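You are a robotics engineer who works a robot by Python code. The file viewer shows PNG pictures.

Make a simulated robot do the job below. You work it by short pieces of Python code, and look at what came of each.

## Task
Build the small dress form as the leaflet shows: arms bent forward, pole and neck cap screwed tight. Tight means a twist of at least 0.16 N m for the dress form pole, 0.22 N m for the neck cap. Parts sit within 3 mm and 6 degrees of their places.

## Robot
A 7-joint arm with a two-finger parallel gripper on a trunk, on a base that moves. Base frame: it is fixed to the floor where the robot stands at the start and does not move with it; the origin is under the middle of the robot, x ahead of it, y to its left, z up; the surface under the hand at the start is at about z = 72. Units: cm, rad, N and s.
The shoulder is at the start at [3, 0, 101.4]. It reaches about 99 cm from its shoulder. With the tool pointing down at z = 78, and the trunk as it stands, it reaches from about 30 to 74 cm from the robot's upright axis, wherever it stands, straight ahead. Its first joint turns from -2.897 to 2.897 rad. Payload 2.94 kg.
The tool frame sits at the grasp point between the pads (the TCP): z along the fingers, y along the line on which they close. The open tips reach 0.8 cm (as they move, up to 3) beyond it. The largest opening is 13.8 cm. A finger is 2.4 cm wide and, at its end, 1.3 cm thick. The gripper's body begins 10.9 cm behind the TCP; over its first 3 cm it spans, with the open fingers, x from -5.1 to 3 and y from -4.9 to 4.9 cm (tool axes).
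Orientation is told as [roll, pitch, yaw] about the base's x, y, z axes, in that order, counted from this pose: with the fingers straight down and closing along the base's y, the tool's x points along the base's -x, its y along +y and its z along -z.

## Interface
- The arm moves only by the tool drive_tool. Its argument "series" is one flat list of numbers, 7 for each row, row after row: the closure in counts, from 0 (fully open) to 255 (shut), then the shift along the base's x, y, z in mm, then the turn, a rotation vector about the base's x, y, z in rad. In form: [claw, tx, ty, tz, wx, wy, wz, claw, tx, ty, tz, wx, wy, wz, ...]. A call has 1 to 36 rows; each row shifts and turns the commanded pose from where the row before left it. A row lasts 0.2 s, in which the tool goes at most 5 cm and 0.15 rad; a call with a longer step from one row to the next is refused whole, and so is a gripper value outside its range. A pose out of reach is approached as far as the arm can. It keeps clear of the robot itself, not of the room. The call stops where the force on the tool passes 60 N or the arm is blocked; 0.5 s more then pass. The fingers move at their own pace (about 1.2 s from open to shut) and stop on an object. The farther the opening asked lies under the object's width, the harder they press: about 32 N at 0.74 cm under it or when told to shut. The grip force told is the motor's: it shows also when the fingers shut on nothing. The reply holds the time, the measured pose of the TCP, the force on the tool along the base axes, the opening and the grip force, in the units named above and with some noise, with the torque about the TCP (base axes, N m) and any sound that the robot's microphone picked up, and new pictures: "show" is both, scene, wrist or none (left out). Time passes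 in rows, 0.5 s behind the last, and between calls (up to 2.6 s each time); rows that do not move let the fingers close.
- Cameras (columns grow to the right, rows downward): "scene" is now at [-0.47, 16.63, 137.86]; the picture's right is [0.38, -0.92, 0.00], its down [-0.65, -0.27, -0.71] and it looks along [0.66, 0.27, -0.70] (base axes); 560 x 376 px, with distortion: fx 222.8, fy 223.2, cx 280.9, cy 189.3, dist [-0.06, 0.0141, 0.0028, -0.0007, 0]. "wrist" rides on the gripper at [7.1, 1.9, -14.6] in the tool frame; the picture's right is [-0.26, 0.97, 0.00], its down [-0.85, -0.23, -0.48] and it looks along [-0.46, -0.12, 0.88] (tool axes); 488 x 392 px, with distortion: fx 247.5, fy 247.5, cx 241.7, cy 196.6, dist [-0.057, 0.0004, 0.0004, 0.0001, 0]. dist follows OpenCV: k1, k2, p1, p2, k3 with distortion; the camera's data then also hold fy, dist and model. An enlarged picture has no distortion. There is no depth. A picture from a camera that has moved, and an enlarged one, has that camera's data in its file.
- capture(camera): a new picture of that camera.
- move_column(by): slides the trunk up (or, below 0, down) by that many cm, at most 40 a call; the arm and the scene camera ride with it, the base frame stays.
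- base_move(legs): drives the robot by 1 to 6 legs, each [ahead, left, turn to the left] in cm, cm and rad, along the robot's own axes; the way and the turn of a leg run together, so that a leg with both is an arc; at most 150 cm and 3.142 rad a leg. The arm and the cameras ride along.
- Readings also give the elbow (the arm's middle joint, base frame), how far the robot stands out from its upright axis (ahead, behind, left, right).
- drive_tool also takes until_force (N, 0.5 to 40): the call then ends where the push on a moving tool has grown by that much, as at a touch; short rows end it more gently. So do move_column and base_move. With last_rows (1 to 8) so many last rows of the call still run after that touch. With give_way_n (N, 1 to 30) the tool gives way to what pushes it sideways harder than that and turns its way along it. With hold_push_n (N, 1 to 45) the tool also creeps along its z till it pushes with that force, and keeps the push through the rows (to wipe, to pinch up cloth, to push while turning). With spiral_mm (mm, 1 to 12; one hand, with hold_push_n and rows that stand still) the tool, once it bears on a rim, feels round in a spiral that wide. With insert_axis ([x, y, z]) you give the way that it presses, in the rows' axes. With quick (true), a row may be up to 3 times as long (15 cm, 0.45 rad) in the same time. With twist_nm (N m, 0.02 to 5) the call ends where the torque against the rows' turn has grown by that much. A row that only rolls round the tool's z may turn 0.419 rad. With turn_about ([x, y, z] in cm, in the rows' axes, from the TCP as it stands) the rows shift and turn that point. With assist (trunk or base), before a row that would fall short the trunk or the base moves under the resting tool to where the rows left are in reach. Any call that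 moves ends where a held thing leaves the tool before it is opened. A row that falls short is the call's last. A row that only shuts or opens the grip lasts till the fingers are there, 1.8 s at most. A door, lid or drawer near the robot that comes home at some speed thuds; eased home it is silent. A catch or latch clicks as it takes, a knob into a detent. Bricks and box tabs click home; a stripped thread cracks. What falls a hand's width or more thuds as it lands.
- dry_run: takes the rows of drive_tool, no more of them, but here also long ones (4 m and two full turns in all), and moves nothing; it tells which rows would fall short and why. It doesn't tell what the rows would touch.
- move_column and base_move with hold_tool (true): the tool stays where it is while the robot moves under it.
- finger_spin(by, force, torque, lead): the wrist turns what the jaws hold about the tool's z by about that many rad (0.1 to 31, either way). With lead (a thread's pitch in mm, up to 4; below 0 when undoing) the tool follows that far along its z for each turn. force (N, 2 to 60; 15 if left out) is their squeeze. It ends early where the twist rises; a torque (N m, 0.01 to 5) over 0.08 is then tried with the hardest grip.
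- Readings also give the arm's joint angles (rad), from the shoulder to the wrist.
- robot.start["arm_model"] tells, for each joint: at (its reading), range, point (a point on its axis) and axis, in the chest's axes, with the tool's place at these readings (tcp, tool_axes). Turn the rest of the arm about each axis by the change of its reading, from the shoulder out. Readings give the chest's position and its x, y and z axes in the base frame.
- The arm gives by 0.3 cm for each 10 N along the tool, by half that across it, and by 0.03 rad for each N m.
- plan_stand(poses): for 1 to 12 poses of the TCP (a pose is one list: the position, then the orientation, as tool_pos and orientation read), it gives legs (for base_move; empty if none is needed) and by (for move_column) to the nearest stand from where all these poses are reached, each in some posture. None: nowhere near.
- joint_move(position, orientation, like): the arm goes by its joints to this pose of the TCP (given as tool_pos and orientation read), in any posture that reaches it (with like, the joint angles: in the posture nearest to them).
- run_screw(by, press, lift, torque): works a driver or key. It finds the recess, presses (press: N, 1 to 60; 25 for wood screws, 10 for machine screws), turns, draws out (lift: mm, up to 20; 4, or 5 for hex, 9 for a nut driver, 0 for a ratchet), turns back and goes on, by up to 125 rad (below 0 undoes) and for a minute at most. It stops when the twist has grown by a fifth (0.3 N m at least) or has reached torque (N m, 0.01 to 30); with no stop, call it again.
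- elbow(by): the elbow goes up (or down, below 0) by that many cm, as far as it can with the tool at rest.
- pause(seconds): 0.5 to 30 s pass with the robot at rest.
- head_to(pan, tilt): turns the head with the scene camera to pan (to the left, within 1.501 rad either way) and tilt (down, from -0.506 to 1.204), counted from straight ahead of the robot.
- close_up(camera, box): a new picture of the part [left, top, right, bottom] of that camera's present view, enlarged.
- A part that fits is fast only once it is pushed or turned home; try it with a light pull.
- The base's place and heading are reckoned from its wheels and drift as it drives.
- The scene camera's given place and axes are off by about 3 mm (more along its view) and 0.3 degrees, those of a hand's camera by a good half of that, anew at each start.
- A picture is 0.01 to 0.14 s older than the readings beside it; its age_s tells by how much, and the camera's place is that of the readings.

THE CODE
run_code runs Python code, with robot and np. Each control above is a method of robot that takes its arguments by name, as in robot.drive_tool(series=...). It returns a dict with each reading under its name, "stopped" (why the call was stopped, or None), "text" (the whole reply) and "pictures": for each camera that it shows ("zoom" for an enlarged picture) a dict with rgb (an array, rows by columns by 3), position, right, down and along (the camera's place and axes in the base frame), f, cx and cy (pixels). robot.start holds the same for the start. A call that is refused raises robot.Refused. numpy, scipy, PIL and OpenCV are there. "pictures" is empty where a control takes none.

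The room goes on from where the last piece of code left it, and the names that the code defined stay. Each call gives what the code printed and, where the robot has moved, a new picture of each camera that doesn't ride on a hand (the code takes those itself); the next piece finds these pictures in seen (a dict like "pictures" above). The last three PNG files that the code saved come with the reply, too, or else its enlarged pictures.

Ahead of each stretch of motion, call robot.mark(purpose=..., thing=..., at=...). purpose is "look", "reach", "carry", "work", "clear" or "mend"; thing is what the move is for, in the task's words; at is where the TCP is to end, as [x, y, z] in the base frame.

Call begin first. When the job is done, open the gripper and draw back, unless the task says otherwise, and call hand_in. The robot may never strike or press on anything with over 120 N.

Request:
begin()

```text
The code runs in /workdir/runs/start0.
clock: 0.0
tool_pos: [34.95, 25.65, 98.15]
orientation: [-0.001, 0.0, 0.0]
wrist_force: [0.4, -0.5, 0.6]
ft_torque: [0.0, -0.01, 0.0]
grip_width: 13.83
gripper_force: 0.1
joint angles: [-0.627, 0.117, 0.054, 1.881, -0.007, 1.141, 0.684]
elbow: [9.05, 4.51, 136.69]
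trunk travel left (down, up): [-23.4, 21.9]
robot x, y, heading: [0.17, 0.19, -0.002]
stands out: [40.0, 28.3, 34.9, 28.3]
chest position: [-0.02, 0.02, 101.4]
chest axes: [[1.0, 0.0, 0.0], [0.0, 1.0, 0.0], [0.0, 0.0, 1.0]]
head pan, tilt: [0.394, 0.78]
at 0 s; pictures: scene
```

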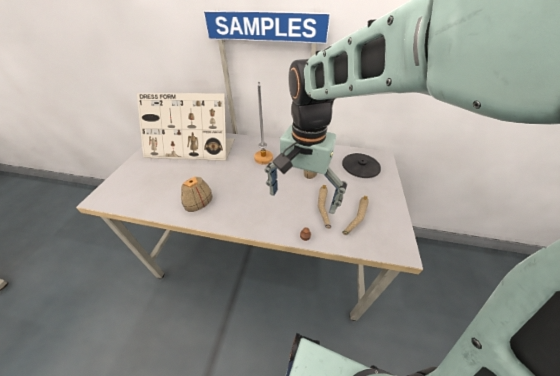

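```python
from PIL import Image
import cv2
def save(p,name):
    Image.fromarray(np.asarray(p['rgb']).astype(np.uint8)).save(name)
print(robot.start.keys())
print(robot.start['arm_model'])
r=robot.close_up(camera='scene',box=[130,85,235,165]);print(r['text']);p=r['pictures']['zoom'];print({k:v for k,v in p.items() if k!='rgb'},p['rgb'].shape);save(p,'a.png')
r=robot.close_up(camera='scene',box=[230,70,400,250]);save(r['pictures']['zoom'],'b.png')
r=robot.capture(camera='wrist');save(r['pictures']['wrist'],'c.png');print({k:v for k,v in r['pictures']['wrist'].items() if k!='rgb'})
```

```text
dict_keys(['stopped', 'text', 'clock', 'tool_pos', 'orientation', 'wrist_force', 'ft_torque', 'grip_width', 'gripper_force', 'joint angles', 'elbow', 'trunk travel left (down, up)', 'robot x, y, heading', 'stands out', 'chest position', 'chest axes', 'head pan, tilt', 'pictures', 'arm_model'])
{'at': [-0.62675, 0.11764, 0.05445, 1.88216, -0.00663, 1.14127, 0.68347], 'range': [[-2.86234, 2.86234], [-1.46608, 2.05949], [-2.56563, 2.56563], [0.03491, 2.56563], [-2.86234, 2.86234], [-2.00713, 2.00713], [-3.00197, 3.00197]], 'point': [[3.0, 0.0, -14.0], [3.0, 0.0, 0.0], [4.03, 0.74, 10.73], [9.06, 4.62, 35.35], [18.07, 11.93, 33.8], [34.85, 25.6, 23.91], [34.85, 25.61, 16.91]], 'axis': [[0.0, 0.0, -1.0], [-0.5865, 0.8099, 0.0], [0.095, 0.0688, 0.9931], [-0.6294, 0.7771, 0.0064], [0.705, 0.5745, -0.4158], [-0.6316, 0.7753, 0.0003], [0.0003, 0.0007, -1.0]], 'slides': [False, False, False, False, False, False, False], 'tcp': [34.86, 25.62, -3.29], 'tool_axes': [[-1.0, -0.0001, -0.0003], [-0.0001, 1.0, 0.0007], [0.0003, 0.0007, -1.0]]}
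4.45 times; it has an f, cx and cy of its own
{'position': array([ -0.47,  16.63, 137.86]), 'right': array([ 0.3843, -0.9232,  0.    ]), 'down': array([-0.6497, -0.2704, -0.7104]), 'along': array([ 0.6559,  0.273 , -0.7038]), 'f': 991.8, 'cx': 731.4, 'cy': 483.9, 'age_s': 0.041} (375, 560, 3)
{'position': array([ 27.78,  27.66, 112.74]), 'right': array([0.2617, 0.9651, 0.0014]), 'down': array([ 0.8484, -0.2308,  0.4763]), 'along': array([ 0.46  , -0.1235, -0.8793]), 'f': 247.5, 'cx': 241.7, 'cy': 196.6, 'fy': 247.5, 'dist': array([-0.057 ,  0.0004,  0.0004,  0.0001,  0.    ]), 'model': 'radial', 'age_s': 0.037}
at 0 s; pictures: a.png, b.png, c.png
```

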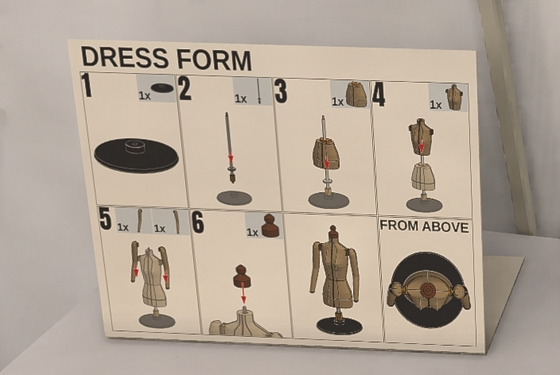

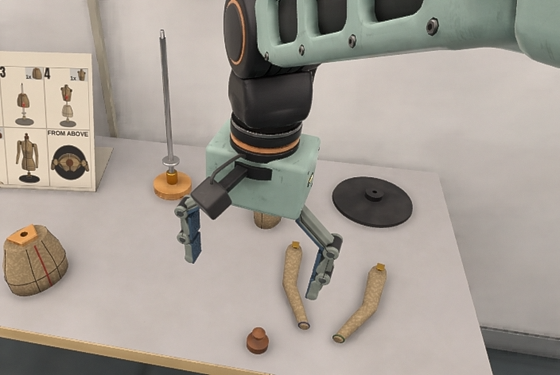

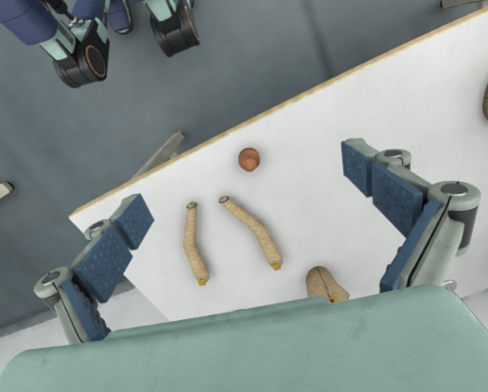

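```python
def zoom(cam,box,name=None,scale=1):
    r=robot.close_up(camera=cam,box=box);p=r['pictures']['zoom']
    if name:
        im=Image.fromarray(p['rgb'])
        if scale!=1: im=im.resize((int(im.width*scale),int(im.height*scale)),Image.LANCZOS)
        im.save(name)
    return p
zoom('scene',[138,97,184,131],'a.png',2)
zoom('scene',[181,97,227,131],'b.png',2)
zoom('scene',[138,126,184,162],'c.png',2)
```

```text
at 0 s; pictures: a.png, b.png, c.png
```

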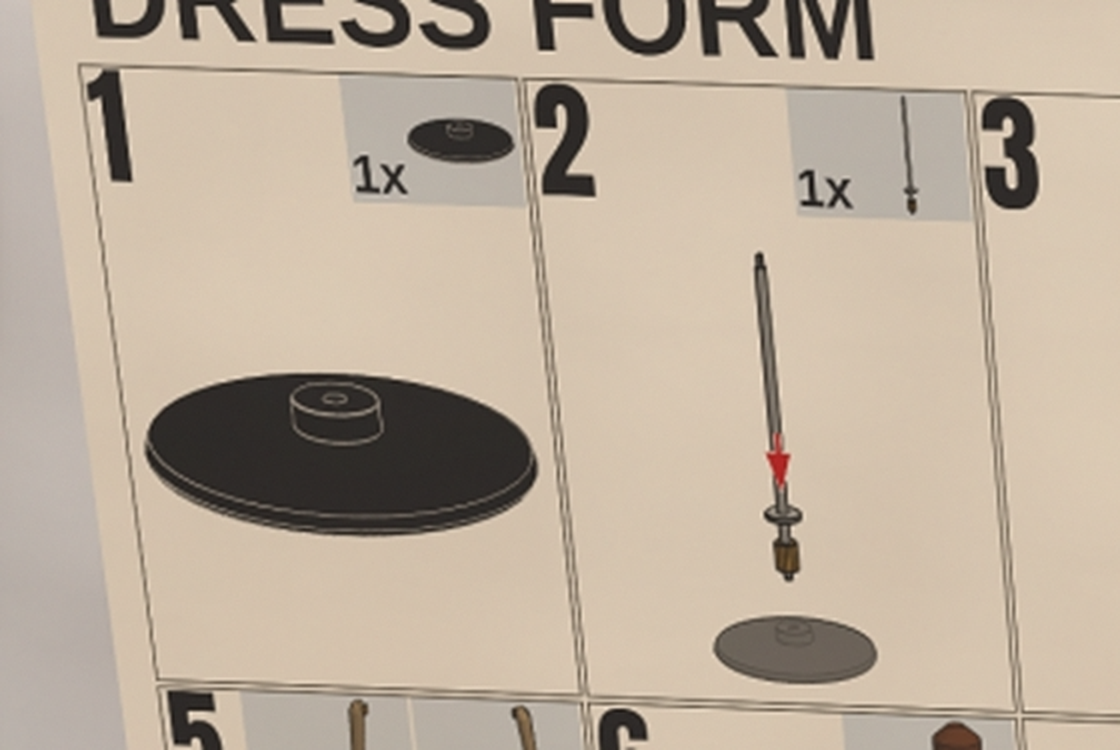

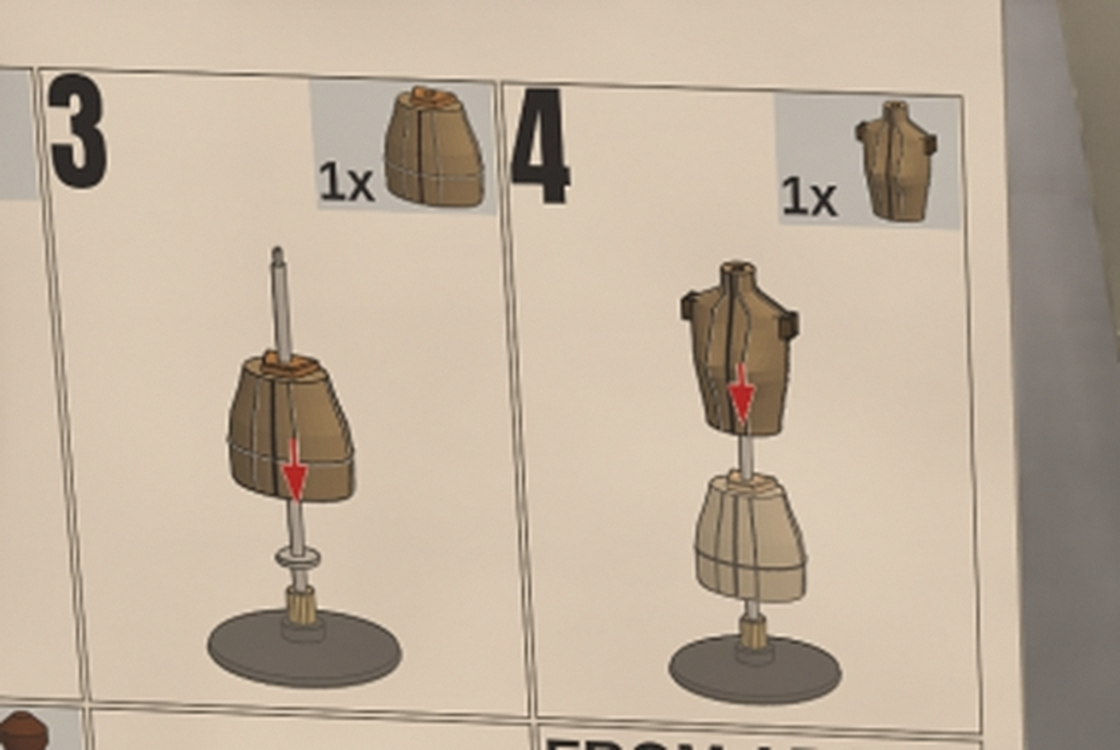

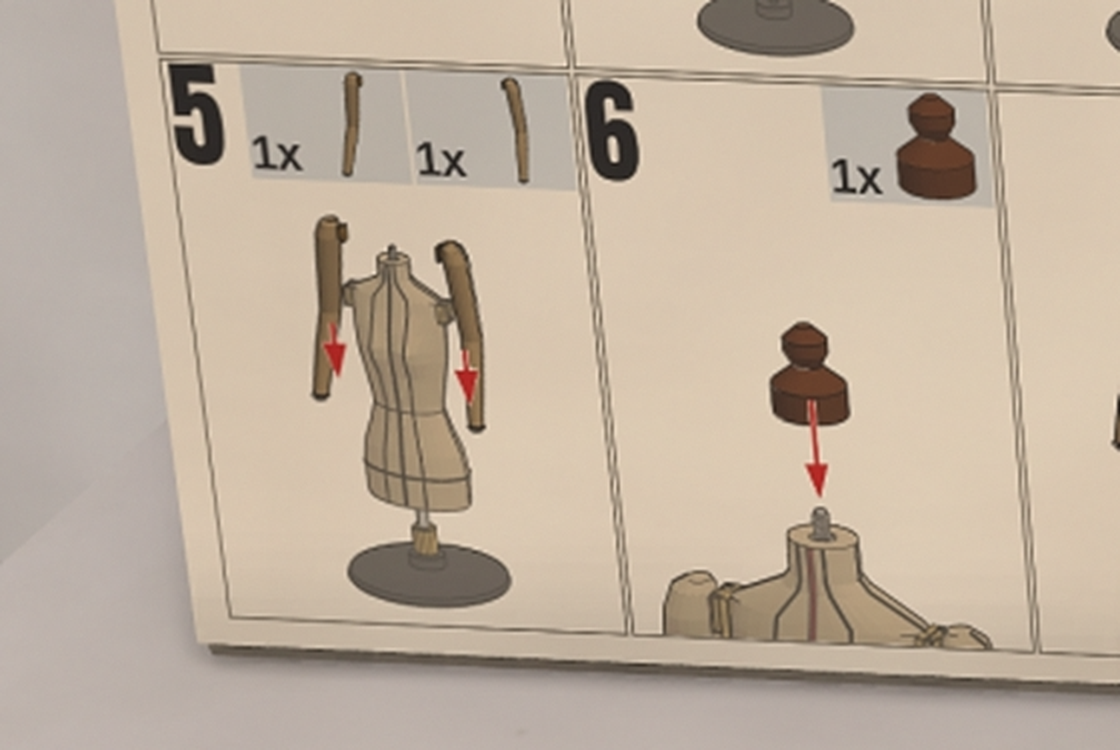

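```python
zoom('scene',[181,126,229,162],'a.png',2)
zoom('scene',[165,168,230,218],'b.png',2)
zoom('scene',[225,75,305,170],'c.png',2)
```

```text
at 0 s; pictures: a.png, b.png, c.png
```

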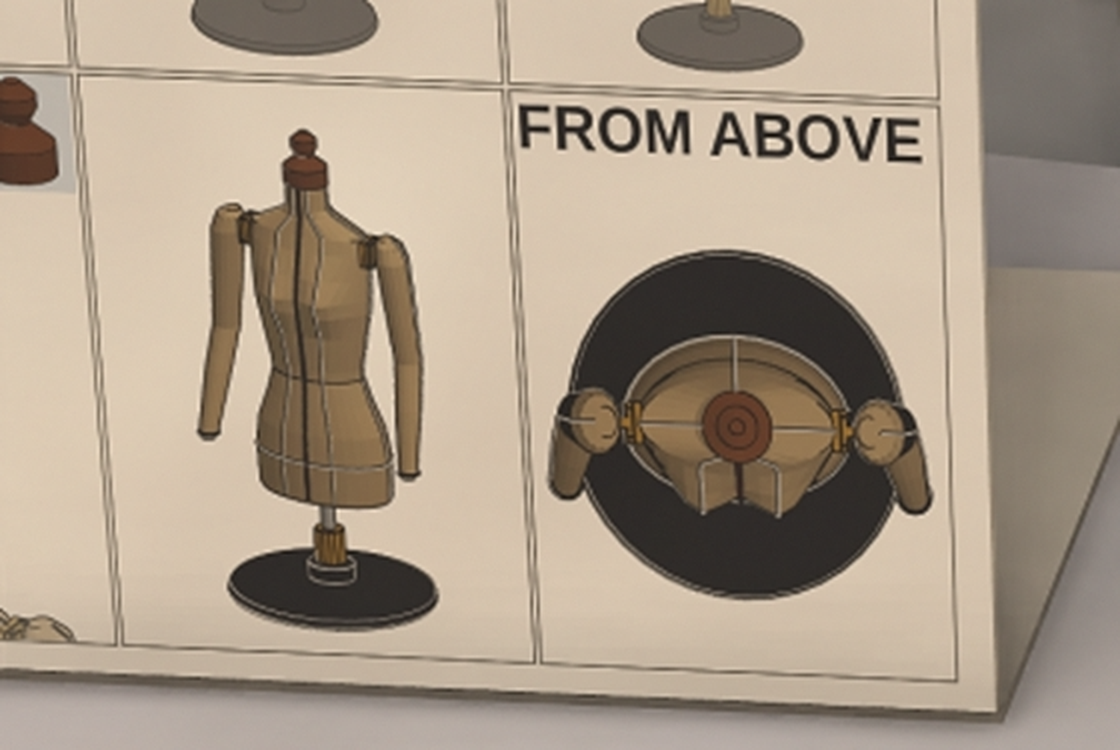

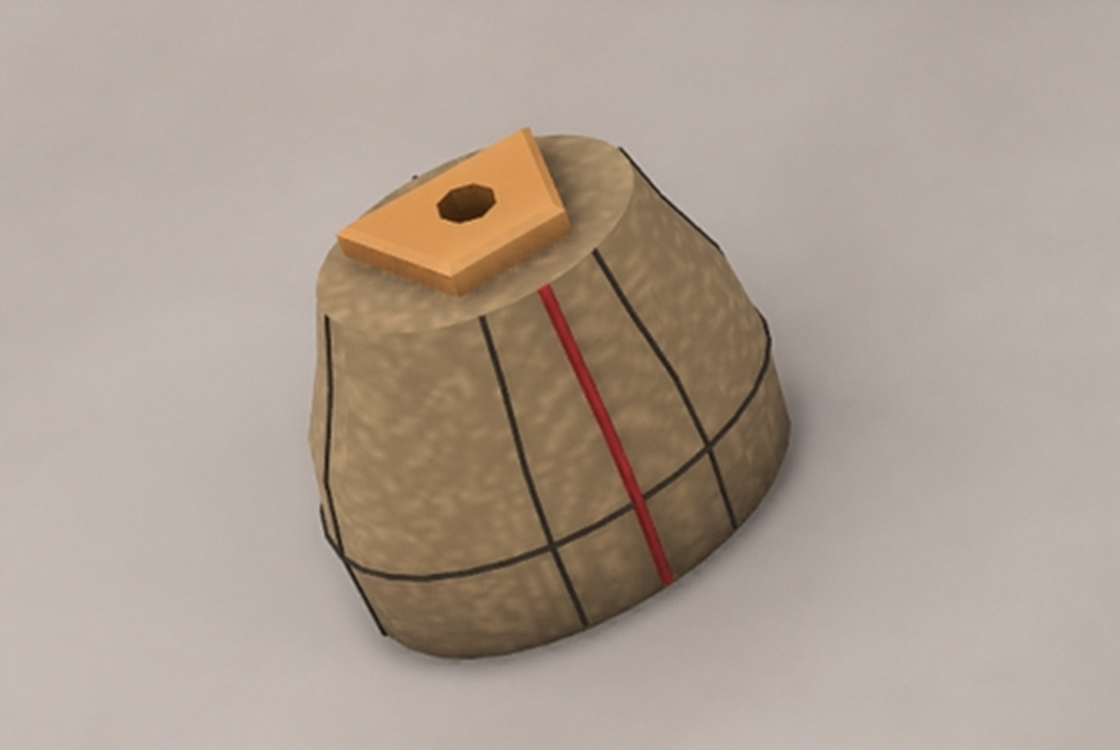

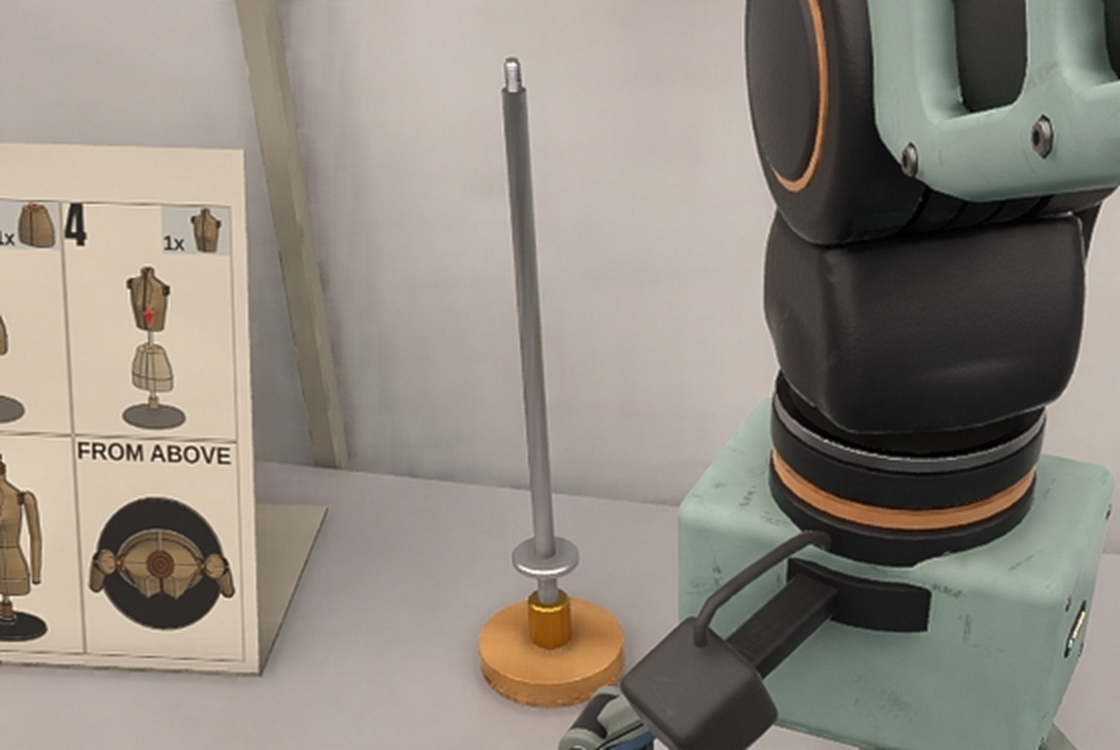

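```python
Z={}
Z['s_arms']=zoom('scene',[290,178,385,245],'a.png',2)
Z['s_base']=zoom('scene',[330,143,392,185],'b.png',2)
Z['w_arms']=zoom('wrist',[170,180,310,295],'c.png',2)
```

```text
at 0 s; pictures: a.png, b.png, c.png
```

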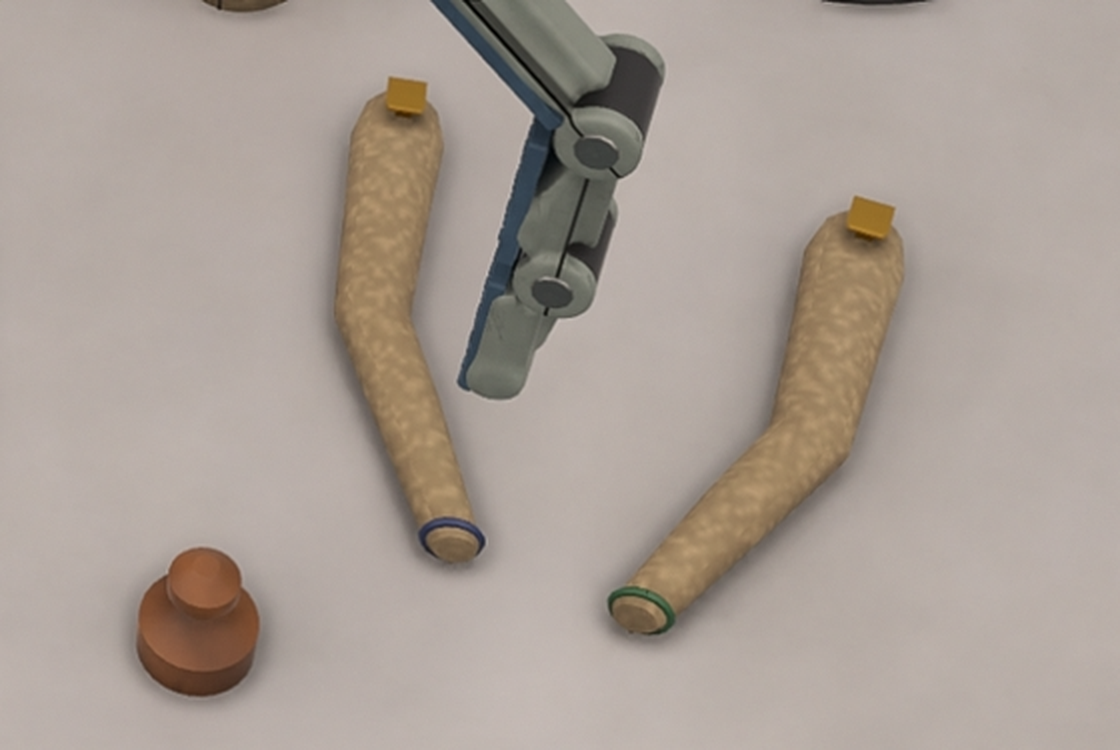

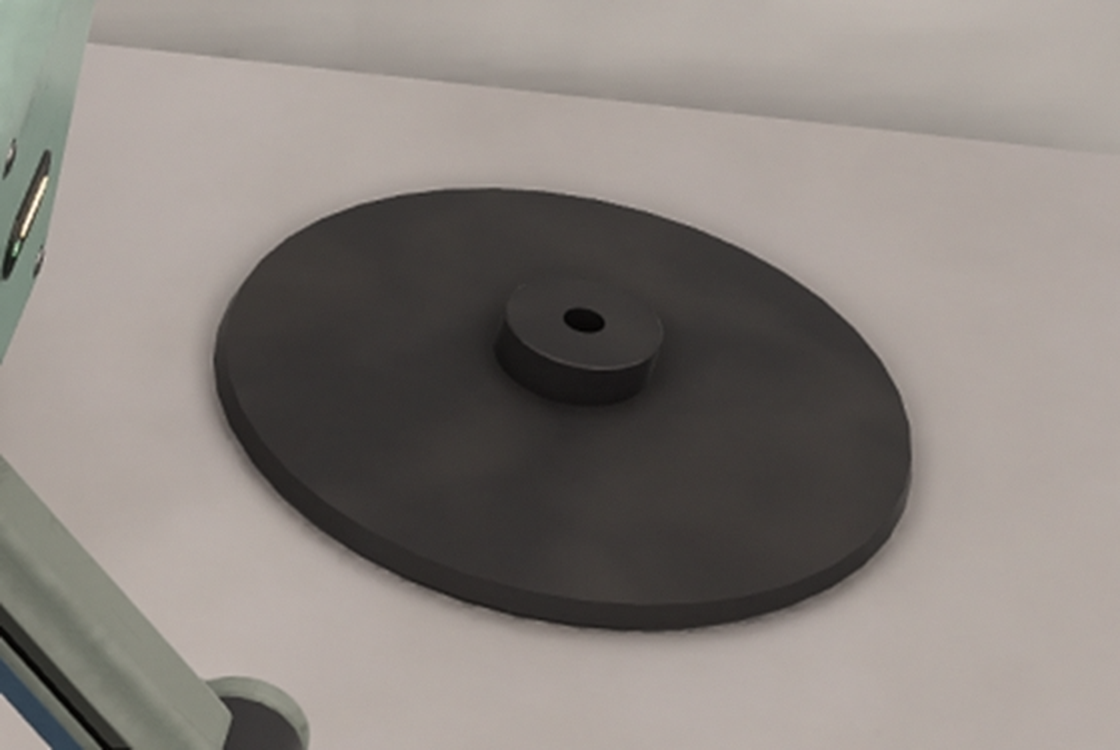

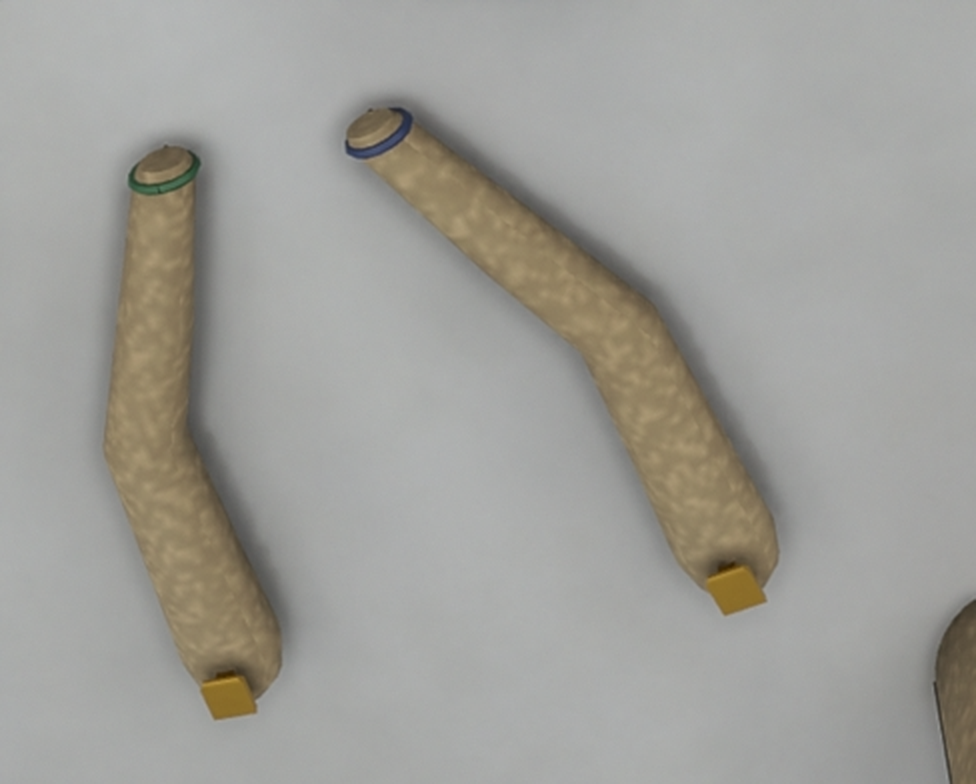

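```python
from scipy.spatial.transform import Rotation as Rot
np.set_printoptions(precision=3,suppress=True,linewidth=160)
def ray(p,u,v,s=1):
    # u,v in picture scaled by s (pixel centre convention)
    u=(u+0.5)/s-0.5; v=(v+0.5)/s-0.5
    fx=p['f'];fy=p.get('fy',fx)
    if 'dist' in p and p['dist'] is not None:
        K=np.array([[fx,0,p['cx']],[0,fy,p['cy']],[0,0,1.]])
        x,y=cv2.undistortPointsIter(np.array([[[u,v]]],float),K,np.array(p['dist'],float),None,None,(3,100,1e-9))[0,0]
    else:
        x=(u-p['cx'])/fx;y=(v-p['cy'])/fy
    d=x*np.array(p['right'])+y*np.array(p['down'])+np.array(p['along'])
    return np.array(p['position'],float),d/np.linalg.norm(d)
def onz(p,u,v,z,s=1):
    o,d=ray(p,u,v,s);return o+d*(z-o[2])/d[2]
def proj(p,X,s=1):
    X=np.atleast_2d(np.array(X,float))-np.array(p['position'])
    x=X@np.array(p['right'])/(X@np.array(p['along']));y=X@np.array(p['down'])/(X@np.array(p['along']))
    if 'dist' in p and p['dist'] is not None:
        k1,k2,p1,p2,k3=p['dist'];r2=x*x+y*y;k=1+k1*r2+k2*r2**2+k3*r2**3
        x,y=x*k+2*p1*x*y+p2*(r2+2*x*x),y*k+p1*(r2+2*y*y)+2*p2*x*y
    uv=np.stack([p['f']*x+p['cx'],p.get('fy',p['f'])*y+p['cy']],1)
    return ((uv+0.5)*s-0.5).squeeze()
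def tri(*rays):
    A=np.zeros((3,3));b=np.zeros(3)
    for o,d in rays:
        M=np.eye(3)-np.outer(d,d);A+=M;b+=M@o
    X=np.linalg.solve(A,b)
    return X,[round(float(np.linalg.norm(np.cross(X-o,d))),3) for o,d in rays]
S0=robot.start['pictures']['scene']
for uv in [(77,208),(422,269),(394,150)]: print('table',onz(S0,*uv,72))
print('hips',onz(S0,198,200,72),'holder',onz(S0,264,159,72),'base',onz(S0,361,166,72),'cap',onz(S0,305,236,72),'chest',onz(S0,310,174,72))
print('leaflet',onz(S0,143,158,72),onz(S0,226,161,72))
a,w=Z['s_arms'],Z['w_arms']
print('blue tab',tri(ray(a,407,94,2),ray(w,737,590,2)))
print('green tab',tri(ray(a,872,216,2),ray(w,229,697,2)))
print('blue end',tri(ray(a,454,546,2),ray(w,372,124,2)))
print('green end',tri(ray(a,636,615,2),ray(w,163,160,2)))
Z['w_chest']=zoom('wrist',[290,250,365,310],'a.png',2)
Z['w_cap']=zoom('wrist',[215,132,283,187],'b.png',2)
Z['s_pole']=zoom('scene',[225,75,305,170])
Z['s_hips']=zoom('scene',[165,168,230,218])
Z['s_cap']=zoom('scene',[280,216,332,251],'c.png',2)
```

```text
table [ 19.723 114.113  72.   ]
table [ 45.24  -12.606  72.   ]
table [110.698  -1.206  72.   ]
hips [42.443 70.728 72.   ] holder [77.108 57.849 72.   ] base [90.061 13.116 72.   ] cap [42.895 25.606 72.   ] chest [75.032 33.801 72.   ]
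leaflet [ 55.049 114.875  72.   ] [68.673 74.214 72.   ]
blue tab (array([63.543, 25.07 , 77.373]), [0.356, 0.356])
green tab (array([64.82,  9.01, 76.37]), [0.371, 0.371])
blue end (array([47.035, 18.973, 75.261]), [0.222, 0.222])
green end (array([46.783, 13.302, 75.039]), [0.256, 0.256])
at 0 s; pictures: a.png, b.png, c.png
```

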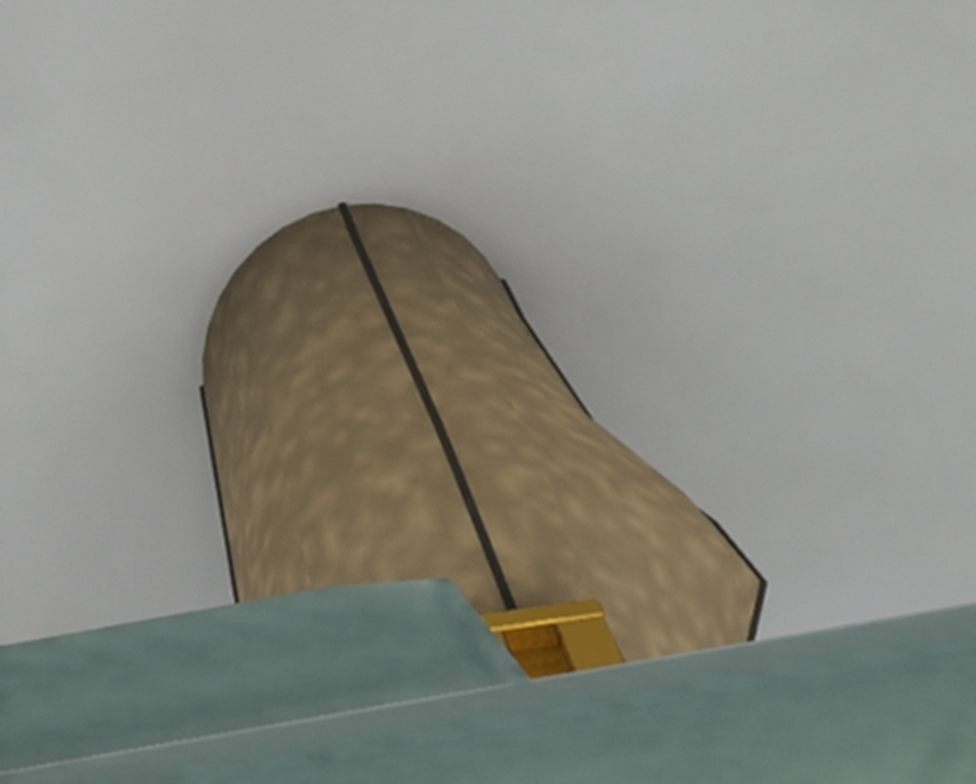

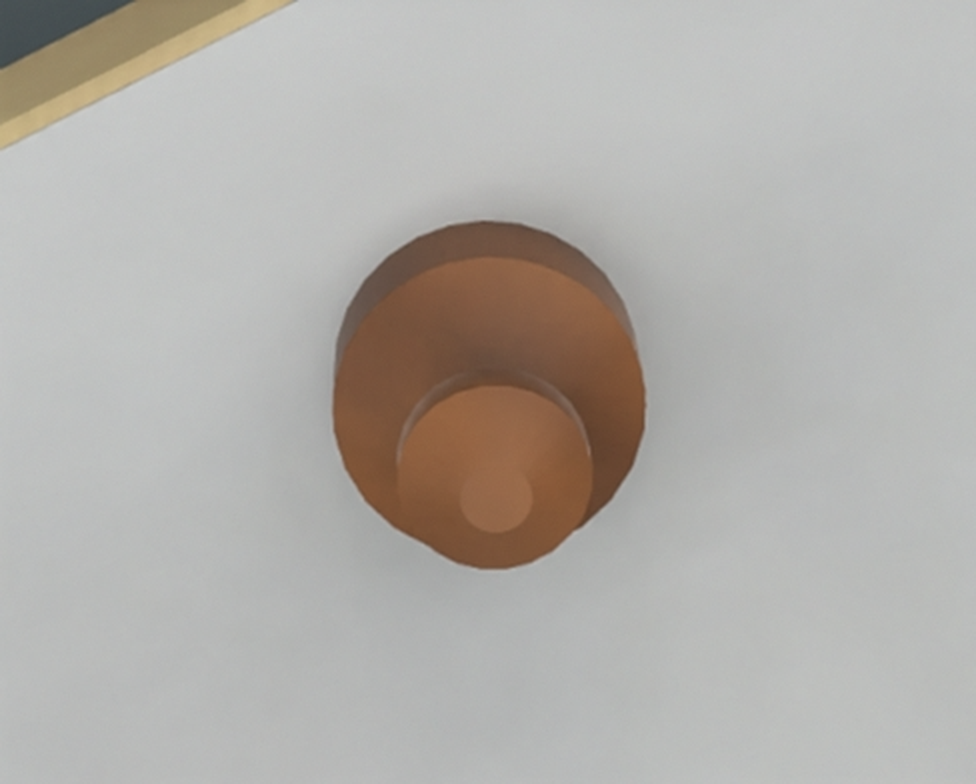

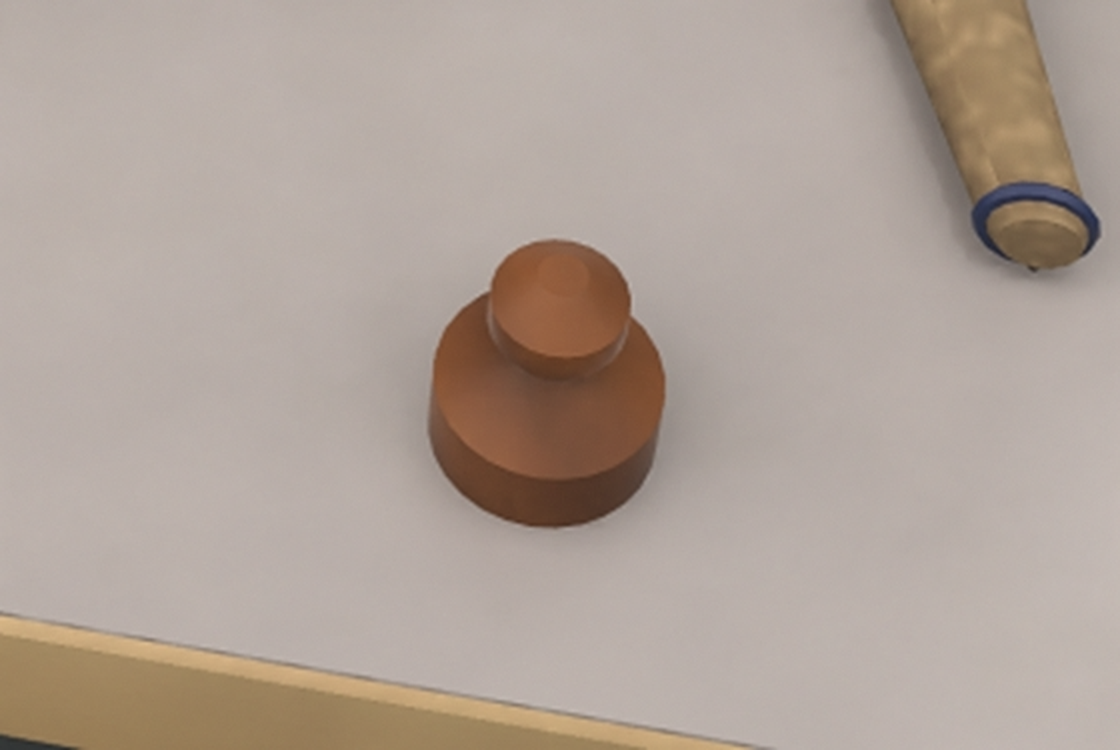

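```python
sc,wc=Z['s_cap'],Z['w_cap']
print('cap top',tri(ray(sc,565,275,2),ray(wc,496,498,2)))
for z in (72,73,74,74.5):
    print(z,'scene front',onz(sc,548,527,z,2),'wrist front',onz(wc,487,221,z,2))
    print('  edge s',onz(sc,0,612,z,2),onz(sc,750,745,z,2),' w',onz(wc,0,150,z,2),onz(wc,298,0,z,2))
print({k:v for k,v in sc.items() if k!='rgb'});print({k:v for k,v in wc.items() if k!='rgb'})
sp=Z['s_pole']
for z in (72,73,74):
  print('holder front bottom',onz(sp,553,708,z,2),'top centre',onz(sp,551,642,z+2,2))
  P=onz(sp,550,641,z+2,2)
  for nm,uv in dict(top=(512,59),sh=(514,91),disc=(545,556),sleeve=(548,598)).items():
      print(nm,tri(ray(sp,*uv,2),(P,np.array([0,0,1.]))))
```

```text
cap top (array([41.18 , 25.223, 78.633]), [0.095, 0.095])
72 scene front [41.187 24.857 72.   ] wrist front [40.264 25.61  72.   ]
  edge s [36.402 32.34  72.   ] [38.694 20.781 72.   ]  w [37.921 20.271 72.   ] [37.146 24.15  72.   ]
73 scene front [40.555 24.732 73.   ] wrist front [39.957 25.66  73.   ]
  edge s [35.842 32.102 73.   ] [38.099 20.717 73.   ]  w [37.672 20.452 73.   ] [36.916 24.236 73.   ]
74 scene front [39.922 24.607 74.   ] wrist front [39.651 25.711 74.   ]
  edge s [35.282 31.863 74.   ] [37.505 20.654 74.   ]  w [37.424 20.634 74.   ] [36.686 24.323 74.   ]
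74.5 scene front [39.606 24.544 74.5  ] wrist front [39.498 25.736 74.5  ]
  edge s [35.002 31.744 74.5  ] [37.207 20.623 74.5  ]  w [37.299 20.724 74.5  ] [36.572 24.366 74.5  ]
{'position': array([ -0.47,  16.63, 137.86]), 'right': array([ 0.384, -0.923,  0.   ]), 'down': array([-0.65, -0.27, -0.71]), 'along': array([ 0.656,  0.273, -0.704]), 'f': 2376.4, 'cx': 10.4, 'cy': -284.5, 'age_s': 0.041}
{'position': array([ 27.78,  27.66, 112.74]), 'right': array([0.262, 0.965, 0.001]), 'down': array([ 0.848, -0.231,  0.476]), 'along': array([ 0.46 , -0.123, -0.879]), 'f': 1751.9, 'cx': 191.6, 'cy': 459.6, 'age_s': 0.037}
holder front bottom [73.216 56.114 72.   ] top centre [76.877 57.897 74.   ]
top (array([ 76.965,  57.966, 108.418]), [0.038, 0.038])
sh (array([ 76.963,  57.969, 106.936]), [0.035, 0.035])
disc (array([76.958, 57.979, 80.229]), [0.023, 0.023])
sleeve (array([76.96 , 57.975, 77.214]), [0.028, 0.028])
holder front bottom [72.097 55.515 73.   ] top centre [75.666 57.25  75.   ]
top (array([ 75.753,  57.319, 108.879]), [0.038, 0.038])
sh (array([ 75.751,  57.322, 107.42 ]), [0.034, 0.034])
disc (array([75.746, 57.332, 81.131]), [0.023, 0.023])
sleeve (array([75.748, 57.328, 78.164]), [0.028, 0.028])
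holder front bottom [70.978 54.915 74.   ] top centre [74.454 56.604 76.   ]
top (array([ 74.54 ,  56.671, 109.34 ]), [0.037, 0.037])
sh (array([ 74.538,  56.675, 107.904]), [0.033, 0.033])
disc (array([74.533, 56.684, 82.034]), [0.023, 0.023])
sleeve (array([74.535, 56.68 , 79.113]), [0.027, 0.027])
at 0 s; pictures: none, as the robot has not moved
```

```python
Z['w_rob']=zoom('wrist',[0,0,240,190],'a.png',2)
zoom('scene',[0,150,560,376],'b.png',2)
sb=Z['s_base']
for z in (75,76,76.5,77): print(z,onz(sb,584,320,z,2))
for uv in [(216,355),(911,450),(480,188),(640,604),(300,490)]: print(onz(sb,*uv,74.9,2))
print(robot.plan_stand(poses=[[74.5,56.7,107,0,0,0],[87,13,107,0,0,0],[74.5,56.7,114,0,0,0],[87,13,128,0,0,0]]))
```

```text
75 [90.344 13.126 75.   ]
76 [88.899 13.182 76.   ]
76.5 [88.177 13.21  76.5  ]
77 [87.454 13.238 77.   ]
[85.251 21.802 74.9  ]
[88.14   4.671 74.9  ]
[95.479 16.603 74.9  ]
[79.408 10.262 74.9  ]
[80.57  18.733 74.9  ]
{'stopped': None, 'text': 'legs: None\nby: None', 'legs': None, 'by': None, 'pictures': {}}
at 0 s; pictures: scene, a.png, b.png
```

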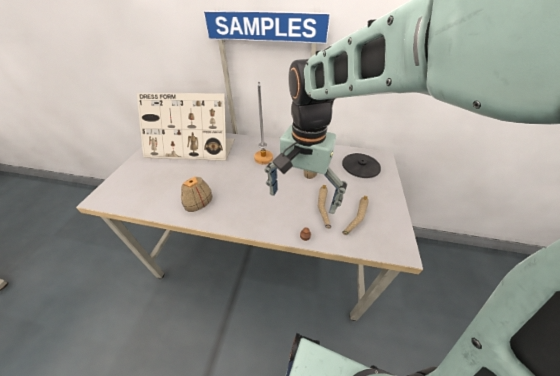

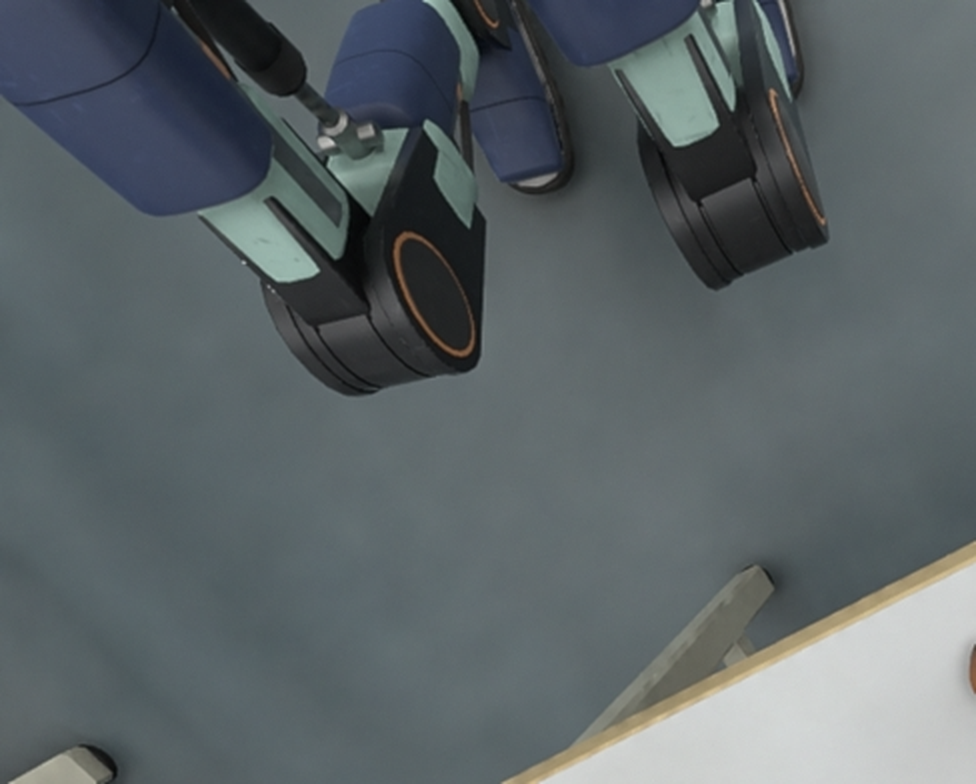

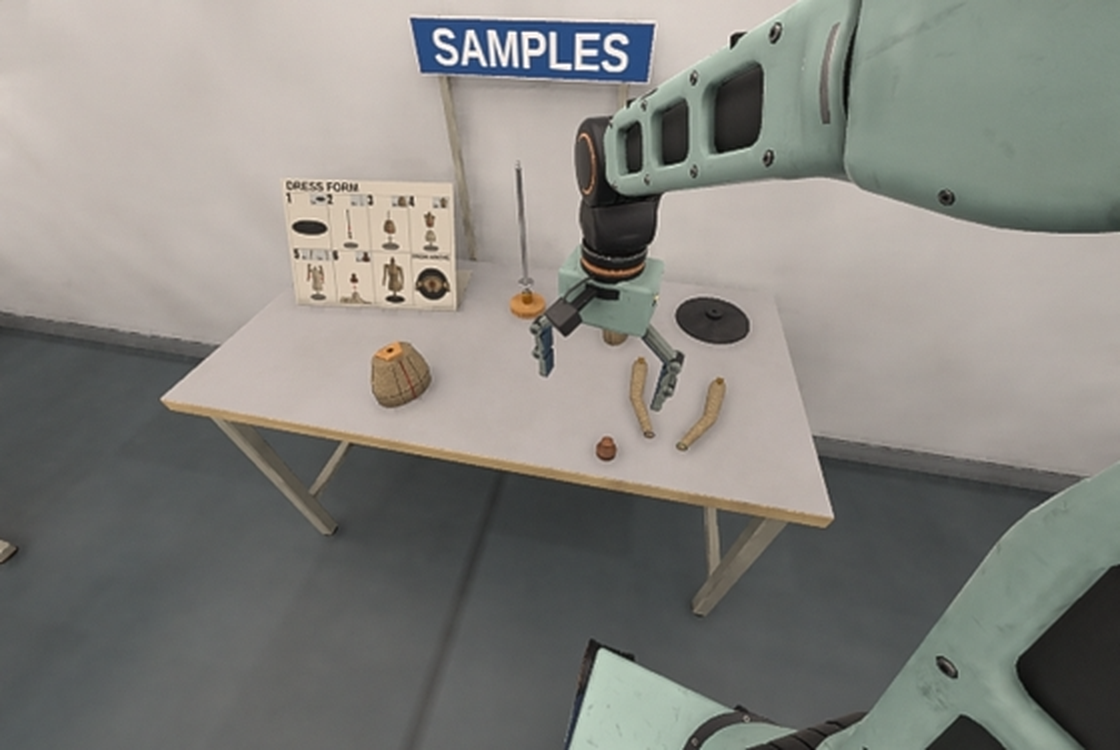

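```python
R0=np.diag([-1.,1,-1])
def Rof(o): return Rot.from_euler('xyz',o).as_matrix()@R0
def oof(R): return Rot.from_matrix(R@R0.T).as_euler('xyz')
ST=dict(robot.start)
def upd(r,show=True):
    global ST
    ST=r
    if show: print(r['text'])
    return r
robot.mark(purpose='reach',thing='dress form pole',at=[74.5,56.7,116])
r=upd(robot.move_column(by=21.5))
p=robot.capture(camera='wrist')['pictures']['wrist'];Z['w1']=p;save(p,'a.png')
Z['s1']=robot.capture(camera='scene')['pictures']['scene']
```

```text
clock: 3.2
tool_pos: [34.78, 25.46, 119.42]
orientation: [-0.001, 0.0, 0.0]
wrist_force: [-0.5, 0.0, 0.1]
ft_torque: [0.02, -0.03, -0.02]
grip_width: 13.83
gripper_force: 0.1
joint angles: [-0.635, 0.119, 0.045, 1.885, -0.005, 1.138, 0.682]
elbow: [9.13, 4.92, 158.37]
trunk travel left (down, up): [-44.9, 0.4]
robot x, y, heading: [0.17, 0.19, -0.002]
stands out: [40.0, 28.3, 34.9, 28.3]
chest position: [-0.01, 0.0, 122.95]
chest axes: [[1.0, 0.0, 0.0], [0.0, 1.0, 0.0], [0.0, 0.0, 1.0]]
head pan, tilt: [0.394, 0.78]
at 3 s; pictures: scene, a.png
```

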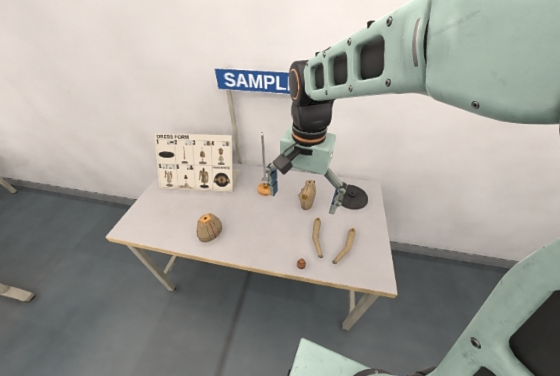

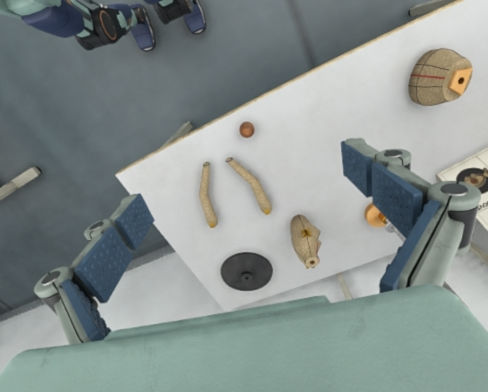

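```python
Z['s1_chest']=zoom('scene',[280,176,336,214],'a.png',2)
Z['w1_chest']=zoom('wrist',[266,210,346,274],'b.png',2)
Z['w1_hips']=zoom('wrist',[400,44,482,110],'c.png',2)
```

```text
at 3 s; pictures: a.png, b.png, c.png
```

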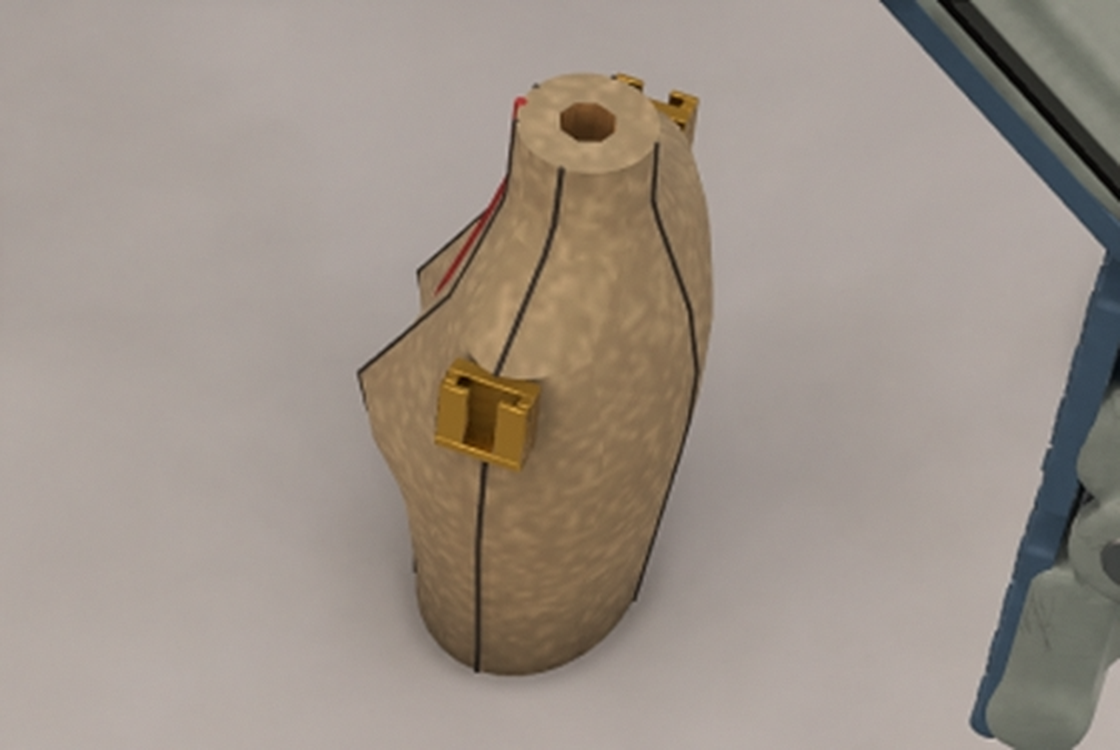

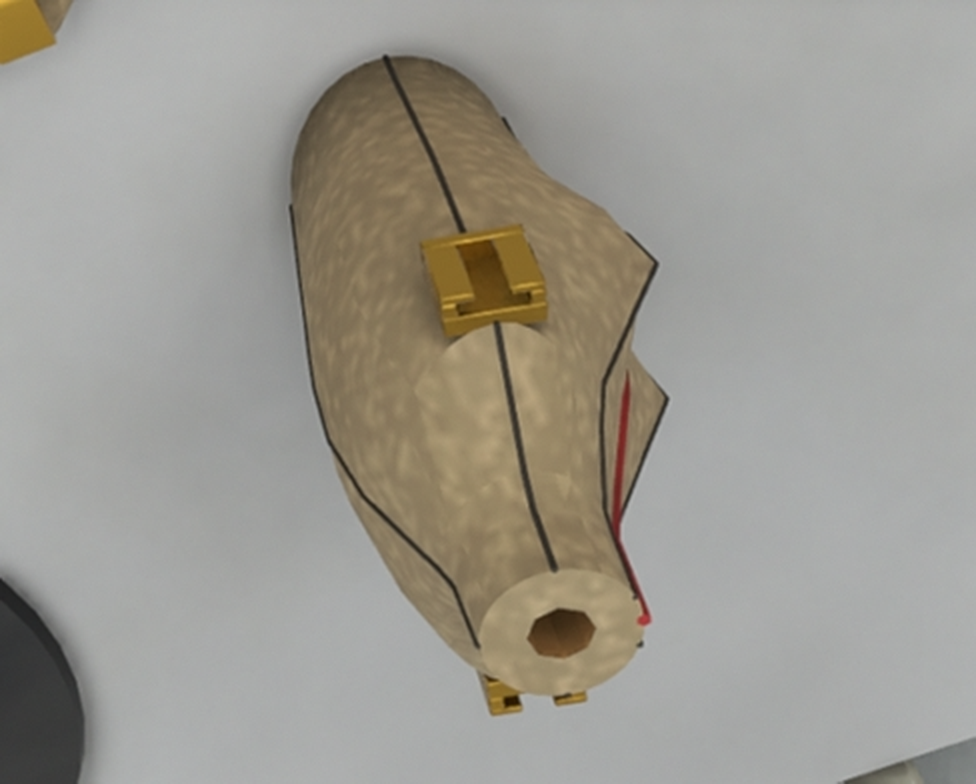

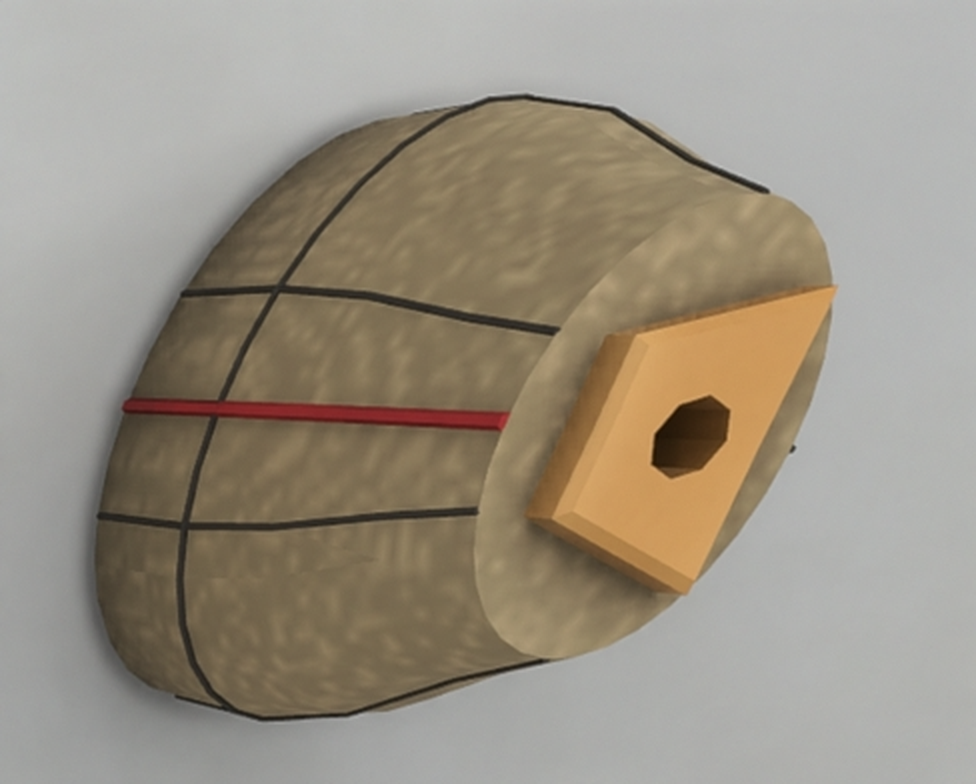

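```python
Z['s1_pole']=zoom('scene',[215,125,320,200],'a.png',2)
Z['w1_base']=zoom('wrist',[212,245,282,300],'b.png',2)
Z['w1_rob']=zoom('wrist',[0,0,240,190],'c.png',2)
```

```text
at 3 s; pictures: a.png, b.png, c.png
```

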